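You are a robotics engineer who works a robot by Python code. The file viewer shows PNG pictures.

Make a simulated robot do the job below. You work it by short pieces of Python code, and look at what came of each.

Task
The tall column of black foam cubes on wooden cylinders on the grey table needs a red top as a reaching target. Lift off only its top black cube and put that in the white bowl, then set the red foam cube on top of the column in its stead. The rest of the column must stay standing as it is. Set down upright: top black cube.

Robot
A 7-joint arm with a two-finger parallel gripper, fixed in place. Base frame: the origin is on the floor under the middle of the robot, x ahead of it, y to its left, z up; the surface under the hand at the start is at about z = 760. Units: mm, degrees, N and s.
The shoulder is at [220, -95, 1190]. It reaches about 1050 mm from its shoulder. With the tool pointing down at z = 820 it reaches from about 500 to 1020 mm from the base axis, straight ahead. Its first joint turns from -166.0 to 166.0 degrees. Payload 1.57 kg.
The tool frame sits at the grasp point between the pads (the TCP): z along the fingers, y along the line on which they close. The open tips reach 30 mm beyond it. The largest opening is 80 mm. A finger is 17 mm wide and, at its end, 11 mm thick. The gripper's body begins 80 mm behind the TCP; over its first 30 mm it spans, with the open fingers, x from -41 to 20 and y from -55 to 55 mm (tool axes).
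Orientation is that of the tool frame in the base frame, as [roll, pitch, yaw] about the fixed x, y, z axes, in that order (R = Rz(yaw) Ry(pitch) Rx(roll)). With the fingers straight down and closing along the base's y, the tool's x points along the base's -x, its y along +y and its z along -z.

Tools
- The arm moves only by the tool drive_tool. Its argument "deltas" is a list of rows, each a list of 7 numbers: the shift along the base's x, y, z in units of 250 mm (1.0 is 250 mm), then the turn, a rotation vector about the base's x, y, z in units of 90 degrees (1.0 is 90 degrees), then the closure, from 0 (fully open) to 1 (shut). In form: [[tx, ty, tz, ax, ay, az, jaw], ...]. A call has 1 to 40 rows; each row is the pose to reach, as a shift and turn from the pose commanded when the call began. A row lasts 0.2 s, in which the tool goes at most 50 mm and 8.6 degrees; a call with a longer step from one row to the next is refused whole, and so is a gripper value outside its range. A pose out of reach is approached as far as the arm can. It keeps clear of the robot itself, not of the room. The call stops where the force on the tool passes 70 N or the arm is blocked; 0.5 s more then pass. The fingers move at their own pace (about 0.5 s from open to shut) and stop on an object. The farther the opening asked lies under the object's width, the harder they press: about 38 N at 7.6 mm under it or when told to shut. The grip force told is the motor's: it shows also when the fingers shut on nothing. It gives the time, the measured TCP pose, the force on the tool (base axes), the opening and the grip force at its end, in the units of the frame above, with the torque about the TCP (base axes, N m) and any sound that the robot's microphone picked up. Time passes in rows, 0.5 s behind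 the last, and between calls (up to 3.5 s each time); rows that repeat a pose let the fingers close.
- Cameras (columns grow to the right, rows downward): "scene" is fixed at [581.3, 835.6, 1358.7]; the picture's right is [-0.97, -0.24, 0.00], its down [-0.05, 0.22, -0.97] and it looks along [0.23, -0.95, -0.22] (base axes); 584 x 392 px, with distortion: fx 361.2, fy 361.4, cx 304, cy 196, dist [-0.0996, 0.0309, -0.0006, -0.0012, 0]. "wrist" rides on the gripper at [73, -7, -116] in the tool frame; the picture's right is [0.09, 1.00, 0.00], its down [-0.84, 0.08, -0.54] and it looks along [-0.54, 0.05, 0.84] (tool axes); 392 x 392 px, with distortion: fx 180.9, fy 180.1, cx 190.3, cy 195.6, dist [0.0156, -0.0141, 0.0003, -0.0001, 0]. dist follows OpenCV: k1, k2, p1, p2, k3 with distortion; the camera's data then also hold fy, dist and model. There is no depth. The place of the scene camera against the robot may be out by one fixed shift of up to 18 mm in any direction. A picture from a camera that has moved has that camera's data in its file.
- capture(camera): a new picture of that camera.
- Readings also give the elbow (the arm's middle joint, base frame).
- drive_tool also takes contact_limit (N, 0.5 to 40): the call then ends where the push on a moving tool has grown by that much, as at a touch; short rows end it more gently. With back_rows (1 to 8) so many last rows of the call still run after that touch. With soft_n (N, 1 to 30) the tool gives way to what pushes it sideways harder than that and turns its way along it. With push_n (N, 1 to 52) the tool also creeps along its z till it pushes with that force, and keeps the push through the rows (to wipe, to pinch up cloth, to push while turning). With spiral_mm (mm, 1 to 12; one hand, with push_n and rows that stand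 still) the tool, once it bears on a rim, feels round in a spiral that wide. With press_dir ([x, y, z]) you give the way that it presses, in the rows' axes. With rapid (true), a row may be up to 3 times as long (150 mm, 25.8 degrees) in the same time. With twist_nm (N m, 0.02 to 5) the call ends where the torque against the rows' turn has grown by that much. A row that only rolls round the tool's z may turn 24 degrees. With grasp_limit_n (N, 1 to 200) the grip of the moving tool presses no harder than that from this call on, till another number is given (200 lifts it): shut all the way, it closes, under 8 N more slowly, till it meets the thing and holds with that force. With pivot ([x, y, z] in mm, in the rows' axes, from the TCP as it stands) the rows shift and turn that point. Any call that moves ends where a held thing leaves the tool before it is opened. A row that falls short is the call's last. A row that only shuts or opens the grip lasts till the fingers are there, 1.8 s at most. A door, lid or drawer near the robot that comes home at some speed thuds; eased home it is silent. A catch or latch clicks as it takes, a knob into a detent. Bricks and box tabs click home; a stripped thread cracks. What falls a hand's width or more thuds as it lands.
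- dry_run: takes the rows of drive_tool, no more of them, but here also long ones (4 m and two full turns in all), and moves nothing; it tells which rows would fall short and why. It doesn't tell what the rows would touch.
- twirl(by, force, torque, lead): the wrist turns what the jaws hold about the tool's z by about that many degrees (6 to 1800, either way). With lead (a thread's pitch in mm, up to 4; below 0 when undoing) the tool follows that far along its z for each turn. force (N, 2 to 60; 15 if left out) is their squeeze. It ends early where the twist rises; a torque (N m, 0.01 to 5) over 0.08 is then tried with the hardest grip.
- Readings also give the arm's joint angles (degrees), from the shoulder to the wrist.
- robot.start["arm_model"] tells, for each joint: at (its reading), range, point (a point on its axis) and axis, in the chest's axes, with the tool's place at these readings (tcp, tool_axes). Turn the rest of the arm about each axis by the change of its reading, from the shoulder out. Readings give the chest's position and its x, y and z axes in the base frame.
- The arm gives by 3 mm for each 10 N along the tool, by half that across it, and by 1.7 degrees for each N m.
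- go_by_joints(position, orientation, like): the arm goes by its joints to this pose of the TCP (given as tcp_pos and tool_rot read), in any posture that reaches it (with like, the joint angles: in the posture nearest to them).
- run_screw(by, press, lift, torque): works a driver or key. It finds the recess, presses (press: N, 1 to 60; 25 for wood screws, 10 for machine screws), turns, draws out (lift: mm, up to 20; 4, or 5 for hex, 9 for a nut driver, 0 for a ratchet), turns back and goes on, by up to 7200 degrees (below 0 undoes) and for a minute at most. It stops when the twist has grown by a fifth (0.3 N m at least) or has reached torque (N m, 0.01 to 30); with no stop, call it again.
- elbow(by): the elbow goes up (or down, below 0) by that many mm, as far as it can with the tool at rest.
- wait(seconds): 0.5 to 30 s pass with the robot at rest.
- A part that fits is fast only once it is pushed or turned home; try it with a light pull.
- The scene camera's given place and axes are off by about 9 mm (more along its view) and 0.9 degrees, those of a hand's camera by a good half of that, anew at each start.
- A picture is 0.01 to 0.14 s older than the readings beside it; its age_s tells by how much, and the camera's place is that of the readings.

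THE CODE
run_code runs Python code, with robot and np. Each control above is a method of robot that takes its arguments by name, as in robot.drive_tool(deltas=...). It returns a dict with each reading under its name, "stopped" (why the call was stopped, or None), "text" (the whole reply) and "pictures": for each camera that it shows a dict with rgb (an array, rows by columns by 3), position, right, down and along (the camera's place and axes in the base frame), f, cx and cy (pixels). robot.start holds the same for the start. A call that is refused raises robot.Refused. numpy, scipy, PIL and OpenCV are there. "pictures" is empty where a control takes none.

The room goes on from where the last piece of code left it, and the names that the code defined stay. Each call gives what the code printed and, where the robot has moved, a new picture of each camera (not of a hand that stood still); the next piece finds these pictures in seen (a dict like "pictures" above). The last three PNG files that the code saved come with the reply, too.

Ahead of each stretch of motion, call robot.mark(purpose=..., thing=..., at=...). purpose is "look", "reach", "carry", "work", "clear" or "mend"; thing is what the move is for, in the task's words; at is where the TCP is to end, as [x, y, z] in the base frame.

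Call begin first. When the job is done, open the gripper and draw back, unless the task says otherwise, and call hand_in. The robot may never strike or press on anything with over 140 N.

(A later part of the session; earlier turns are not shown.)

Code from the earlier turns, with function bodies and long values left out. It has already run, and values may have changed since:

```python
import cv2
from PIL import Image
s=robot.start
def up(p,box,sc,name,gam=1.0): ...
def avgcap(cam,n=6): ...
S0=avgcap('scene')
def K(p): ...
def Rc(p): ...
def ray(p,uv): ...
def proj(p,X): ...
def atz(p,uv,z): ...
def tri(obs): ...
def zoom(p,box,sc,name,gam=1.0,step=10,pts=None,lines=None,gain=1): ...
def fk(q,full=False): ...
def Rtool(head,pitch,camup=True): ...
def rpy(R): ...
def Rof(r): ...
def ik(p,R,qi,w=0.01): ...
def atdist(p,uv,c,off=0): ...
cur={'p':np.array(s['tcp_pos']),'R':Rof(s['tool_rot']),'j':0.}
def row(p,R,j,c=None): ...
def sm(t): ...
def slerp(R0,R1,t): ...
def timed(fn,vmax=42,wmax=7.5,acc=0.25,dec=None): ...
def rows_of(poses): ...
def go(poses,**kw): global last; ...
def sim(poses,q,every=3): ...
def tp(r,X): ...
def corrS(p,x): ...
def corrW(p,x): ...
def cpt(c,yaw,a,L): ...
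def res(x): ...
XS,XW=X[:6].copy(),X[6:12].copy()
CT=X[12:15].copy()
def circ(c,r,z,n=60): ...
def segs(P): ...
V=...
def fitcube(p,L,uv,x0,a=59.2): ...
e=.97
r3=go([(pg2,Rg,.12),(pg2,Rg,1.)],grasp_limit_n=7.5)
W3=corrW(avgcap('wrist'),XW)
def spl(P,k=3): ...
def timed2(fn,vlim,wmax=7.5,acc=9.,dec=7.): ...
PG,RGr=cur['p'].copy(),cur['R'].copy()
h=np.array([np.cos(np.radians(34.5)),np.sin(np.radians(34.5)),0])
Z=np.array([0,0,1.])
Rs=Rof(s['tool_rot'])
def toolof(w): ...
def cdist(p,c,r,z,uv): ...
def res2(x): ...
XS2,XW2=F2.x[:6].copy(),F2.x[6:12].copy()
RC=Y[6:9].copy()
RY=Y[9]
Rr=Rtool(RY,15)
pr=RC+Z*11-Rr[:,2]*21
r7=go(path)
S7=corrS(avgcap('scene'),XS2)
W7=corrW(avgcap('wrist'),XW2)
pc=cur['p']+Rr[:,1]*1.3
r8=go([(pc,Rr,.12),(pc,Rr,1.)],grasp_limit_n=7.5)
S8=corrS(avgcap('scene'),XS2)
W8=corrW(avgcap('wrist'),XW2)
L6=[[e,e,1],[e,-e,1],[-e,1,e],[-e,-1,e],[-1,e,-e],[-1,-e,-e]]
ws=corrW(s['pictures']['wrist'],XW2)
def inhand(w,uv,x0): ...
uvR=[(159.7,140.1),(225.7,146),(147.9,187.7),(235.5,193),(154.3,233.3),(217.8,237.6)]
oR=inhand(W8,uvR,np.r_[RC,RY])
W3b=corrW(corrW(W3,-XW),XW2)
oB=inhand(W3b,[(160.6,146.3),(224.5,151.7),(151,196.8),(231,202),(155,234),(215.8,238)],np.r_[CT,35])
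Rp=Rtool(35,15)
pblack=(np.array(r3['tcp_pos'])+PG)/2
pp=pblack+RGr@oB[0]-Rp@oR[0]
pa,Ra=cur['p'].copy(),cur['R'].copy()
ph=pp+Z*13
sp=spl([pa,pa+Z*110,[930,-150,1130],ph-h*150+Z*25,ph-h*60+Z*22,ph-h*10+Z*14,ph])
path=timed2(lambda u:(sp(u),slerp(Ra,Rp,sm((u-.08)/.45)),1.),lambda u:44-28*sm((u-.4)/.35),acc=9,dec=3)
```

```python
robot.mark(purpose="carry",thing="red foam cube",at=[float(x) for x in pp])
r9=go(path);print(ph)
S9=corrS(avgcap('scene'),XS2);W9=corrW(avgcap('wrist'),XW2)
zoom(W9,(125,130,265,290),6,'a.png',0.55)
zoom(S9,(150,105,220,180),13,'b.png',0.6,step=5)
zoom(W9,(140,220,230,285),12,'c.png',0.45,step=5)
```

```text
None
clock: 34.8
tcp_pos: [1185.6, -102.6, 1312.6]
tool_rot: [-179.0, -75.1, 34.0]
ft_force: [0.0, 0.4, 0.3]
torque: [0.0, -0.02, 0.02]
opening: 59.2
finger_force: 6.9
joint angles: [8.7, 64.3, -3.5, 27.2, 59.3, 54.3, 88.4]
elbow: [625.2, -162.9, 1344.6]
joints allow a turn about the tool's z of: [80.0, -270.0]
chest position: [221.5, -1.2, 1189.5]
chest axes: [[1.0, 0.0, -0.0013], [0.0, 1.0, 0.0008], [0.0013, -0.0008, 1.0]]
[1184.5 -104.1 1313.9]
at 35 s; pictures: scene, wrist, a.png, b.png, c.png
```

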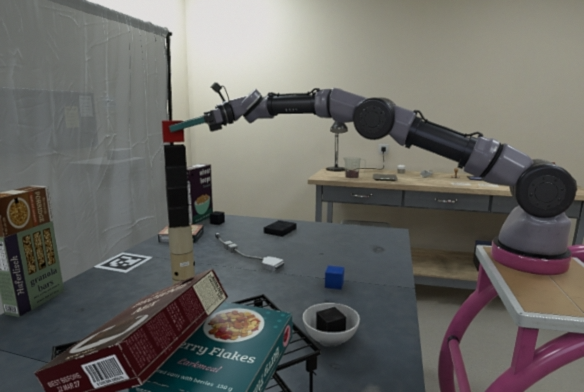

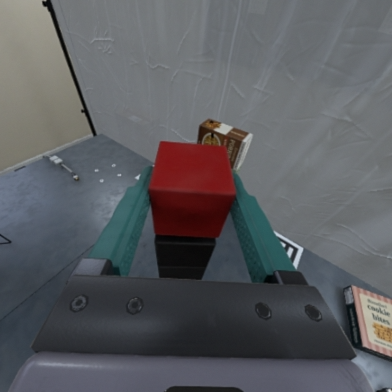

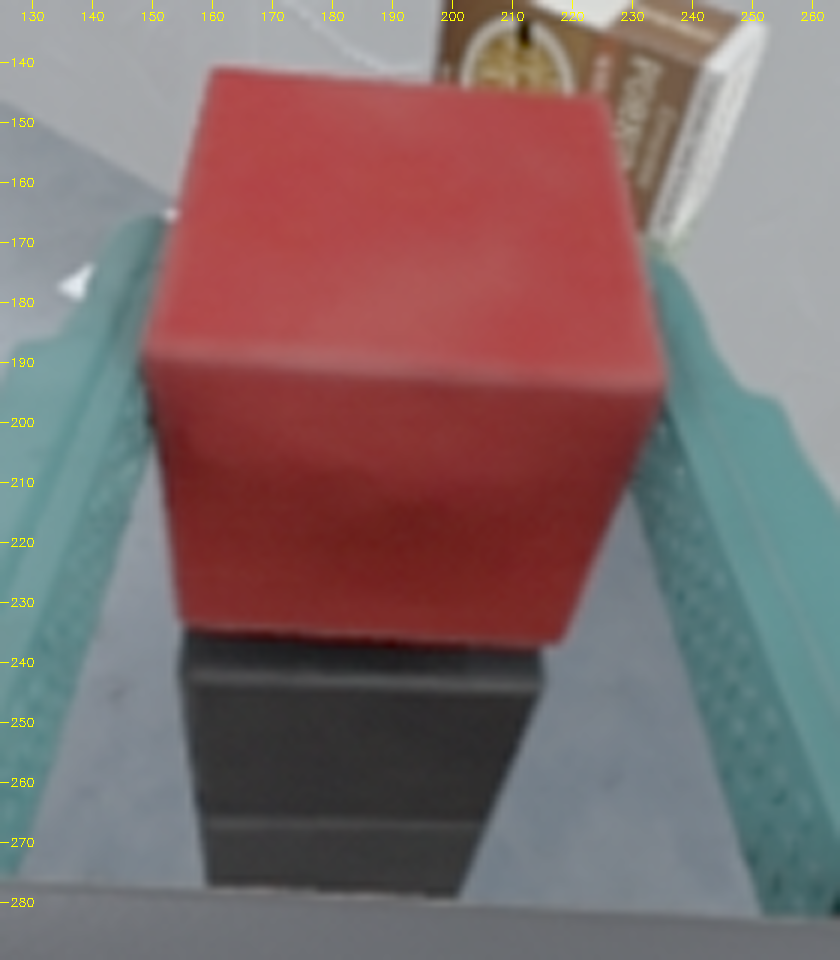

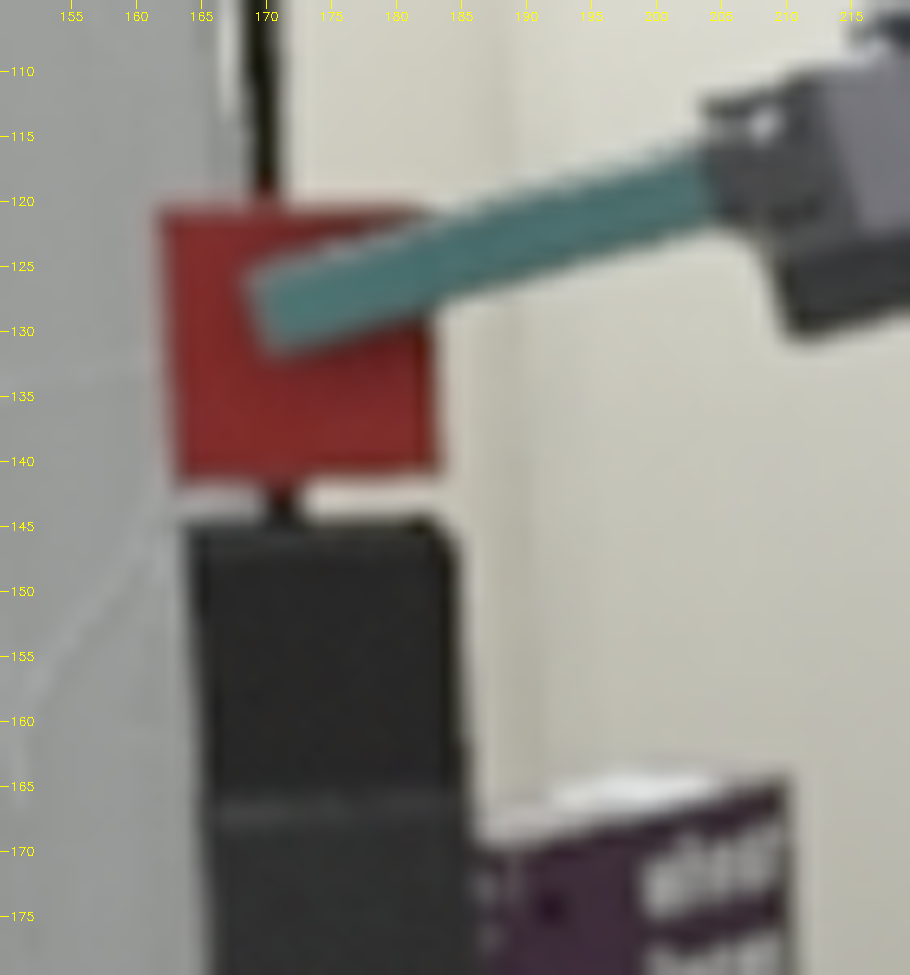

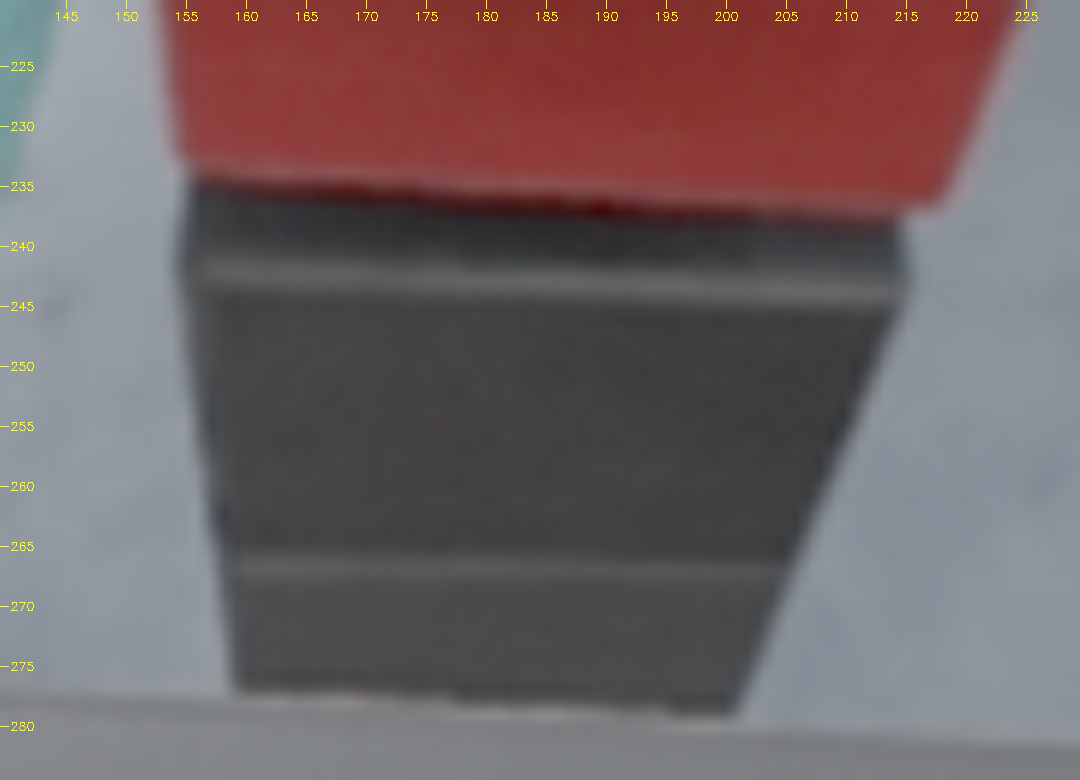

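```python
pa,Ra=cur['p'].copy(),cur['R'].copy();dxy=-h*2.2-Rp[:,1]*0.5
path=[(pa+dxy*sm(d/7)-Z*d,Ra,1.) for d in (2,4.5,7,8.5,9.5,10.5,11.3,12.1,12.9,13.7)]
robot.mark(purpose="carry",thing="red foam cube",at=[float(x) for x in pa+dxy-Z*11.5])
r10=go(path,contact_limit=1.5);cur['j']=1.
S10=avgcap('scene');W10=avgcap('wrist')
zoom(W10,(125,130,265,290),6,'a.png',0.55)
zoom(S10,(150,105,220,180),13,'b.png',0.6,step=5)
```

```text
stopped in row 9: the force on the tool changed by as much as was asked; the commanded pose now lies on the row's line, as far along as the tool got
clock: 37.1
tcp_pos: [1184.5, -104.4, 1301.7]
tool_rot: [-178.9, -74.9, 33.8]
ft_force: [0.5, -1.2, 0.7]
torque: [0.02, 0.03, -0.02]
opening: 59.2
finger_force: 6.7
joint angles: [9.1, 63.6, -2.2, 30.1, 60.5, 53.4, 85.8]
elbow: [623.2, -158.7, 1346.9]
joints allow a turn about the tool's z of: [90.0, -270.0]
chest position: [221.5, -1.3, 1189.6]
chest axes: [[1.0, 0.0, -0.0012], [0.0, 1.0, 0.0008], [0.0012, -0.0008, 1.0]]
stopped in row 9: the force on the tool changed by as much as was asked; the commanded pose now lies on the row's line, as far along as the tool got
at 37 s; pictures: scene, wrist, a.png, b.png
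```

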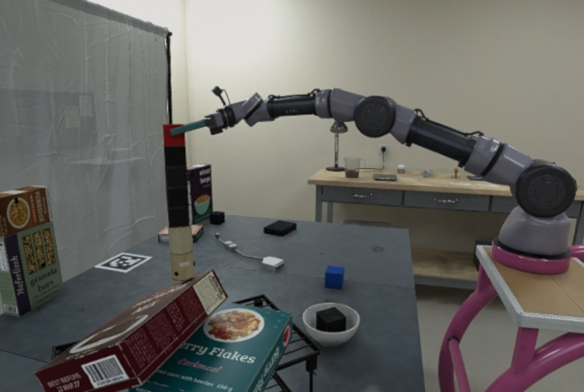

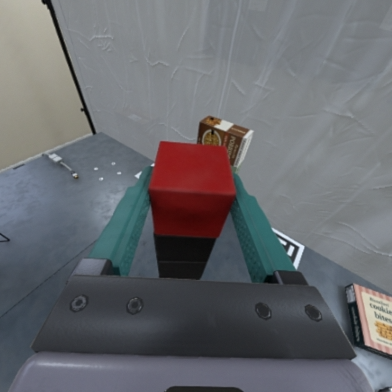

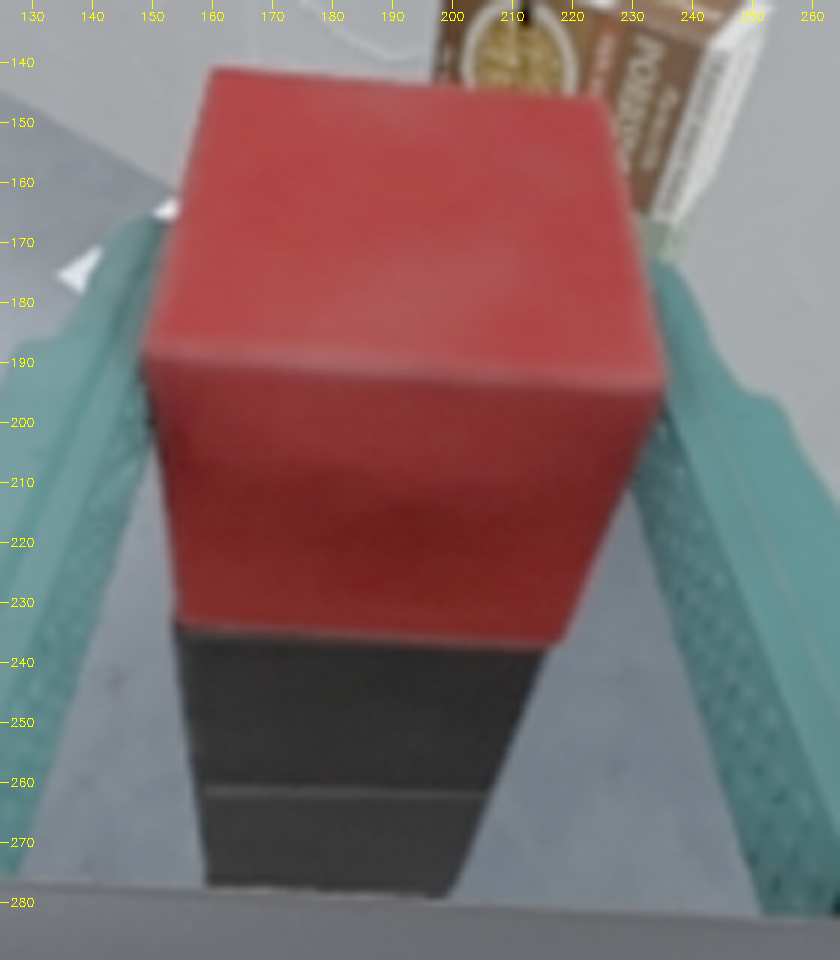

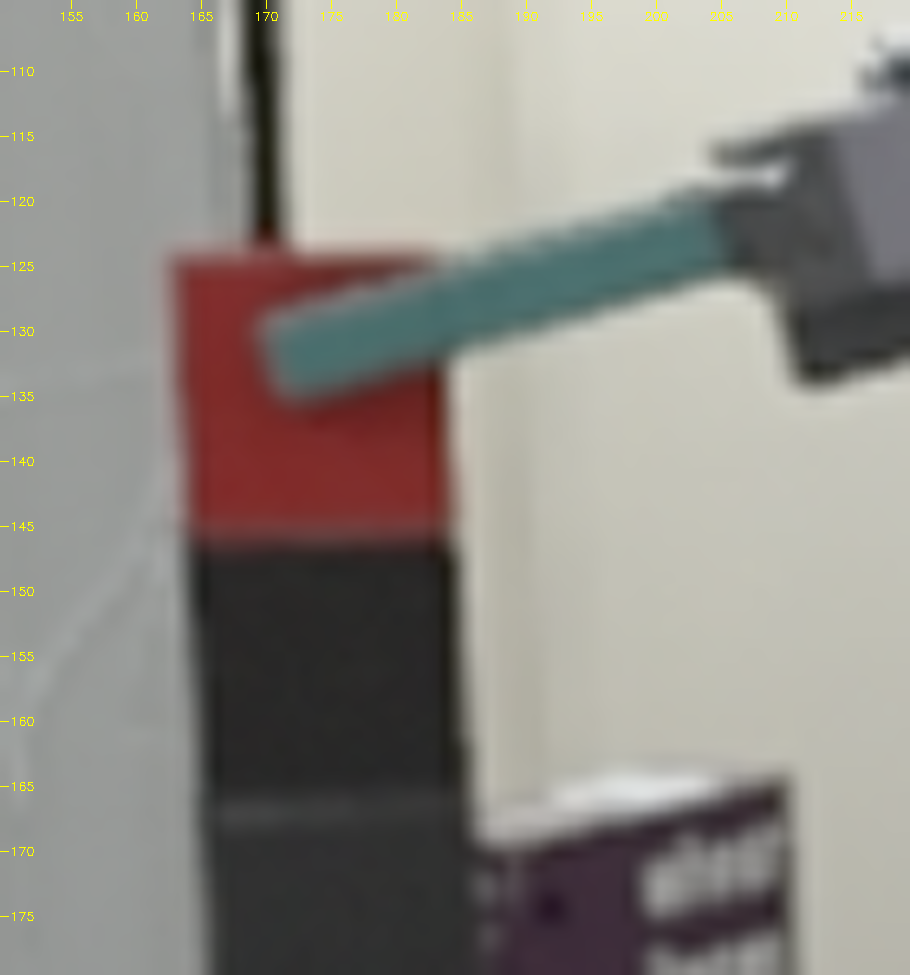

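```python
pa,Ra=cur['p'].copy(),cur['R'].copy();pe=pa-Ra[:,2]*170
robot.mark(purpose="clear",thing="red foam cube",at=[float(x) for x in pe])
r11=go([(pa,Ra,0.)])
if r11['opening']>76:
    path=timed2(lambda u:(pa+(pe-pa)*u,Ra,0.),lambda u:14+20*sm((u-.2)/.3),acc=5,dec=8)
    r12=go(path)
S12=corrS(avgcap('scene'),XS2);W12=corrW(avgcap('wrist'),XW2)
zoom(W12,(120,90,270,280),5,'a.png',0.6)
zoom(S12,(140,105,380,355),4,'b.png',0.7,step=20)
Image.fromarray(cv2.resize(np.clip(np.abs(S12['rgb']-S0['rgb'])*4,0,255).astype(np.uint8),None,fx=2,fy=2)).save('c.png')
```

```text
None
clock: 38.1
tcp_pos: [1184.7, -104.1, 1301.2]
tool_rot: [-178.6, -74.9, 33.4]
ft_force: [-0.2, -0.4, 0.0]
mean force: [-0.03, 0.08, 0.17]
torque: [0.02, -0.01, -0.04]
opening: 80.2
finger_force: 0.1
joint angles: [9.1, 63.7, -2.3, 30.0, 60.4, 53.4, 85.9]
elbow: [620.7, -161.8, 1344.2]
joints allow a turn about the tool's z of: [90.0, -270.0]
chest position: [221.5, -1.3, 1189.5]
chest axes: [[1.0, 0.0, -0.0013], [0.0, 1.0, 0.0008], [0.0013, -0.0008, 1.0]]
None
clock: 41.3
tcp_pos: [1049.1, -199.4, 1346.9]
tool_rot: [-178.6, -75.0, 33.3]
ft_force: [-0.1, -0.2, -1.0]
torque: [-0.01, -0.02, -0.01]
opening: 80.2
finger_force: 0.0
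joint angles: [22.3, 40.2, 5.3, 69.3, 67.3, 57.9, 62.0]
elbow: [510.4, -210.1, 1497.8]
joints allow a turn about the tool's z of: [110.0, -310.0]
chest position: [221.3, -1.5, 1189.6]
chest axes: [[1.0, -0.0001, -0.0011], [0.0001, 1.0, 0.001], [0.0011, -0.001, 1.0]]
at 41 s; pictures: scene, wrist, a.png, b.png, c.png
```

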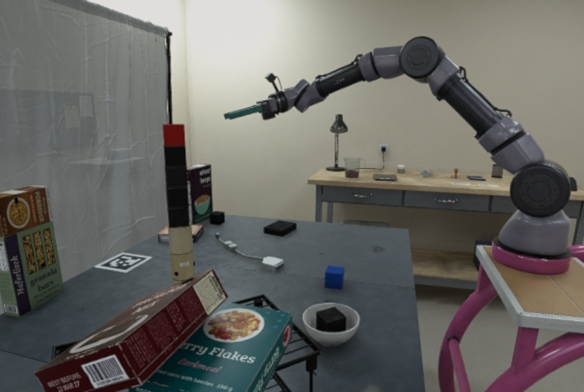

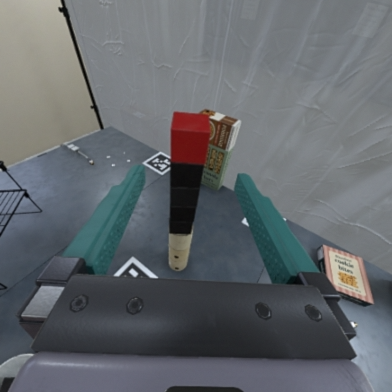

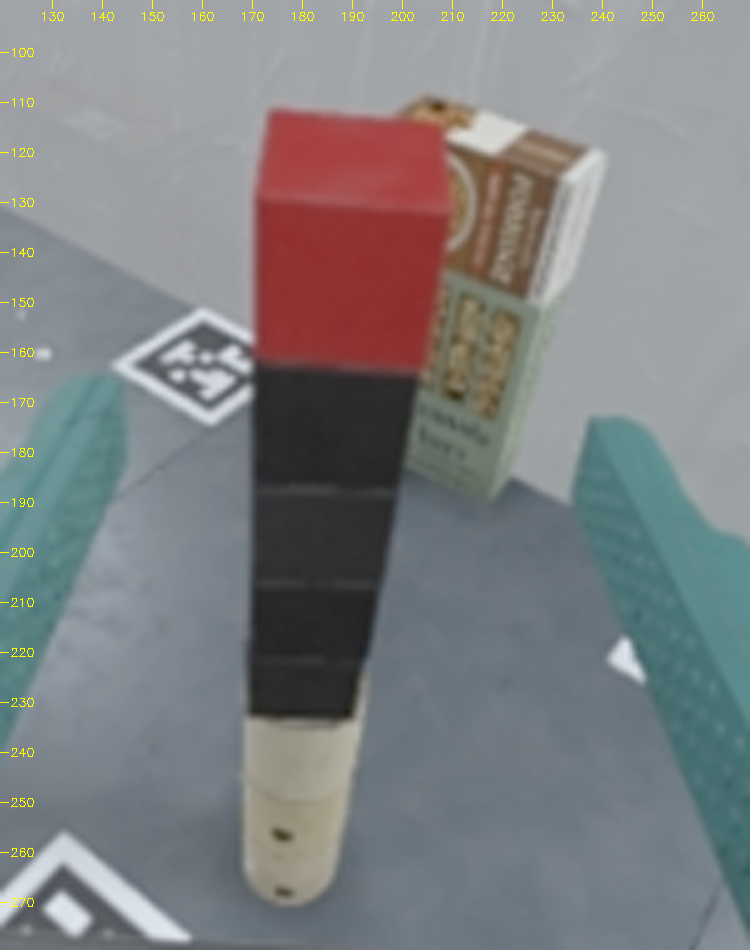

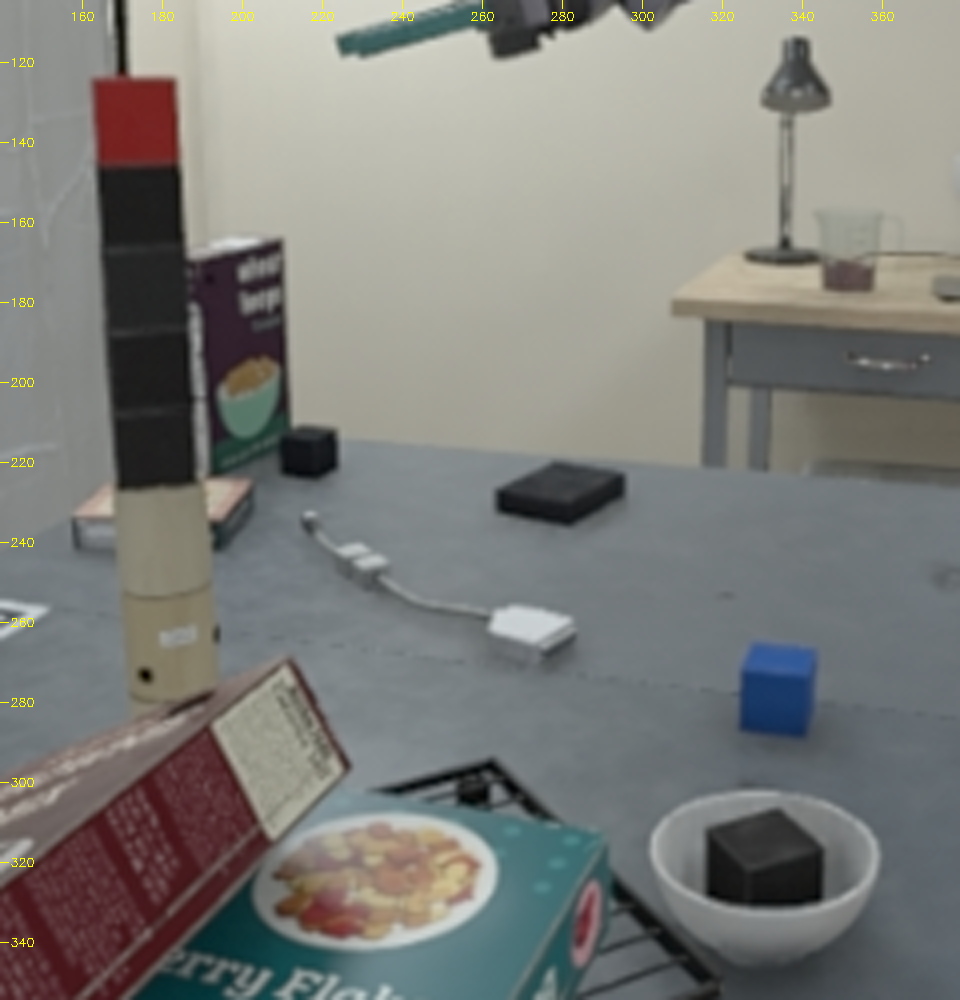

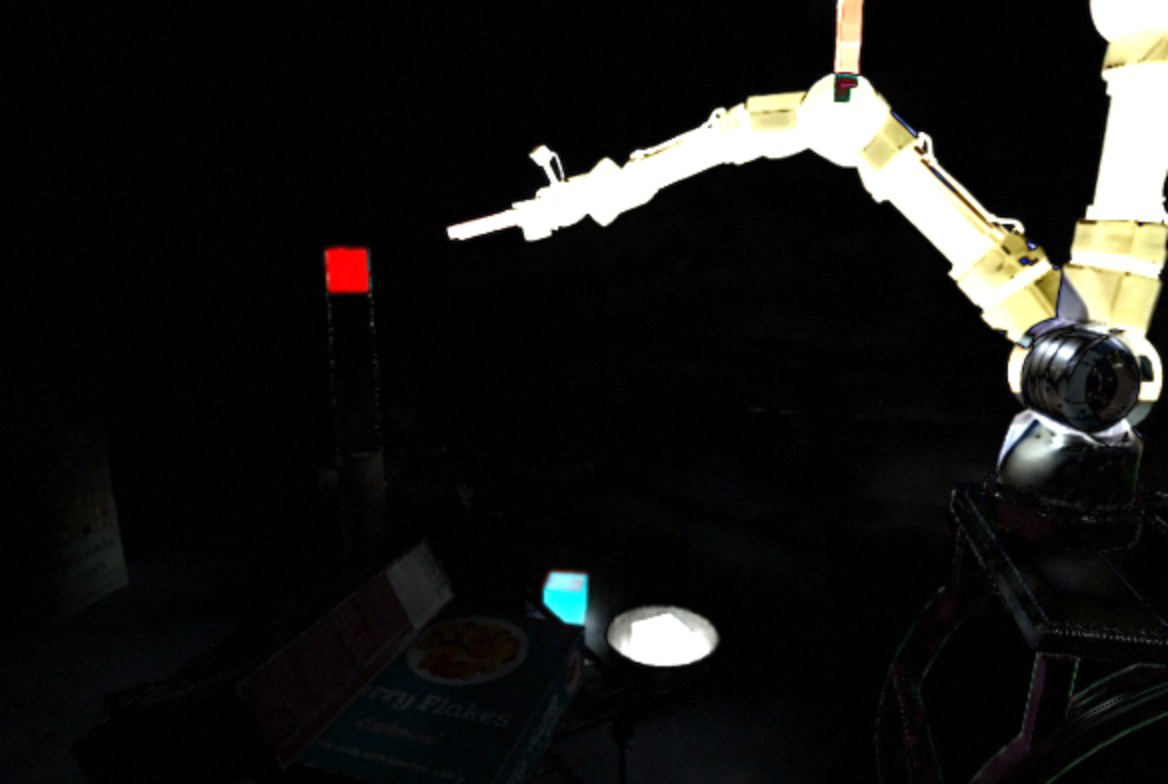

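Request:
hand_in()

```text
Handed in.
```

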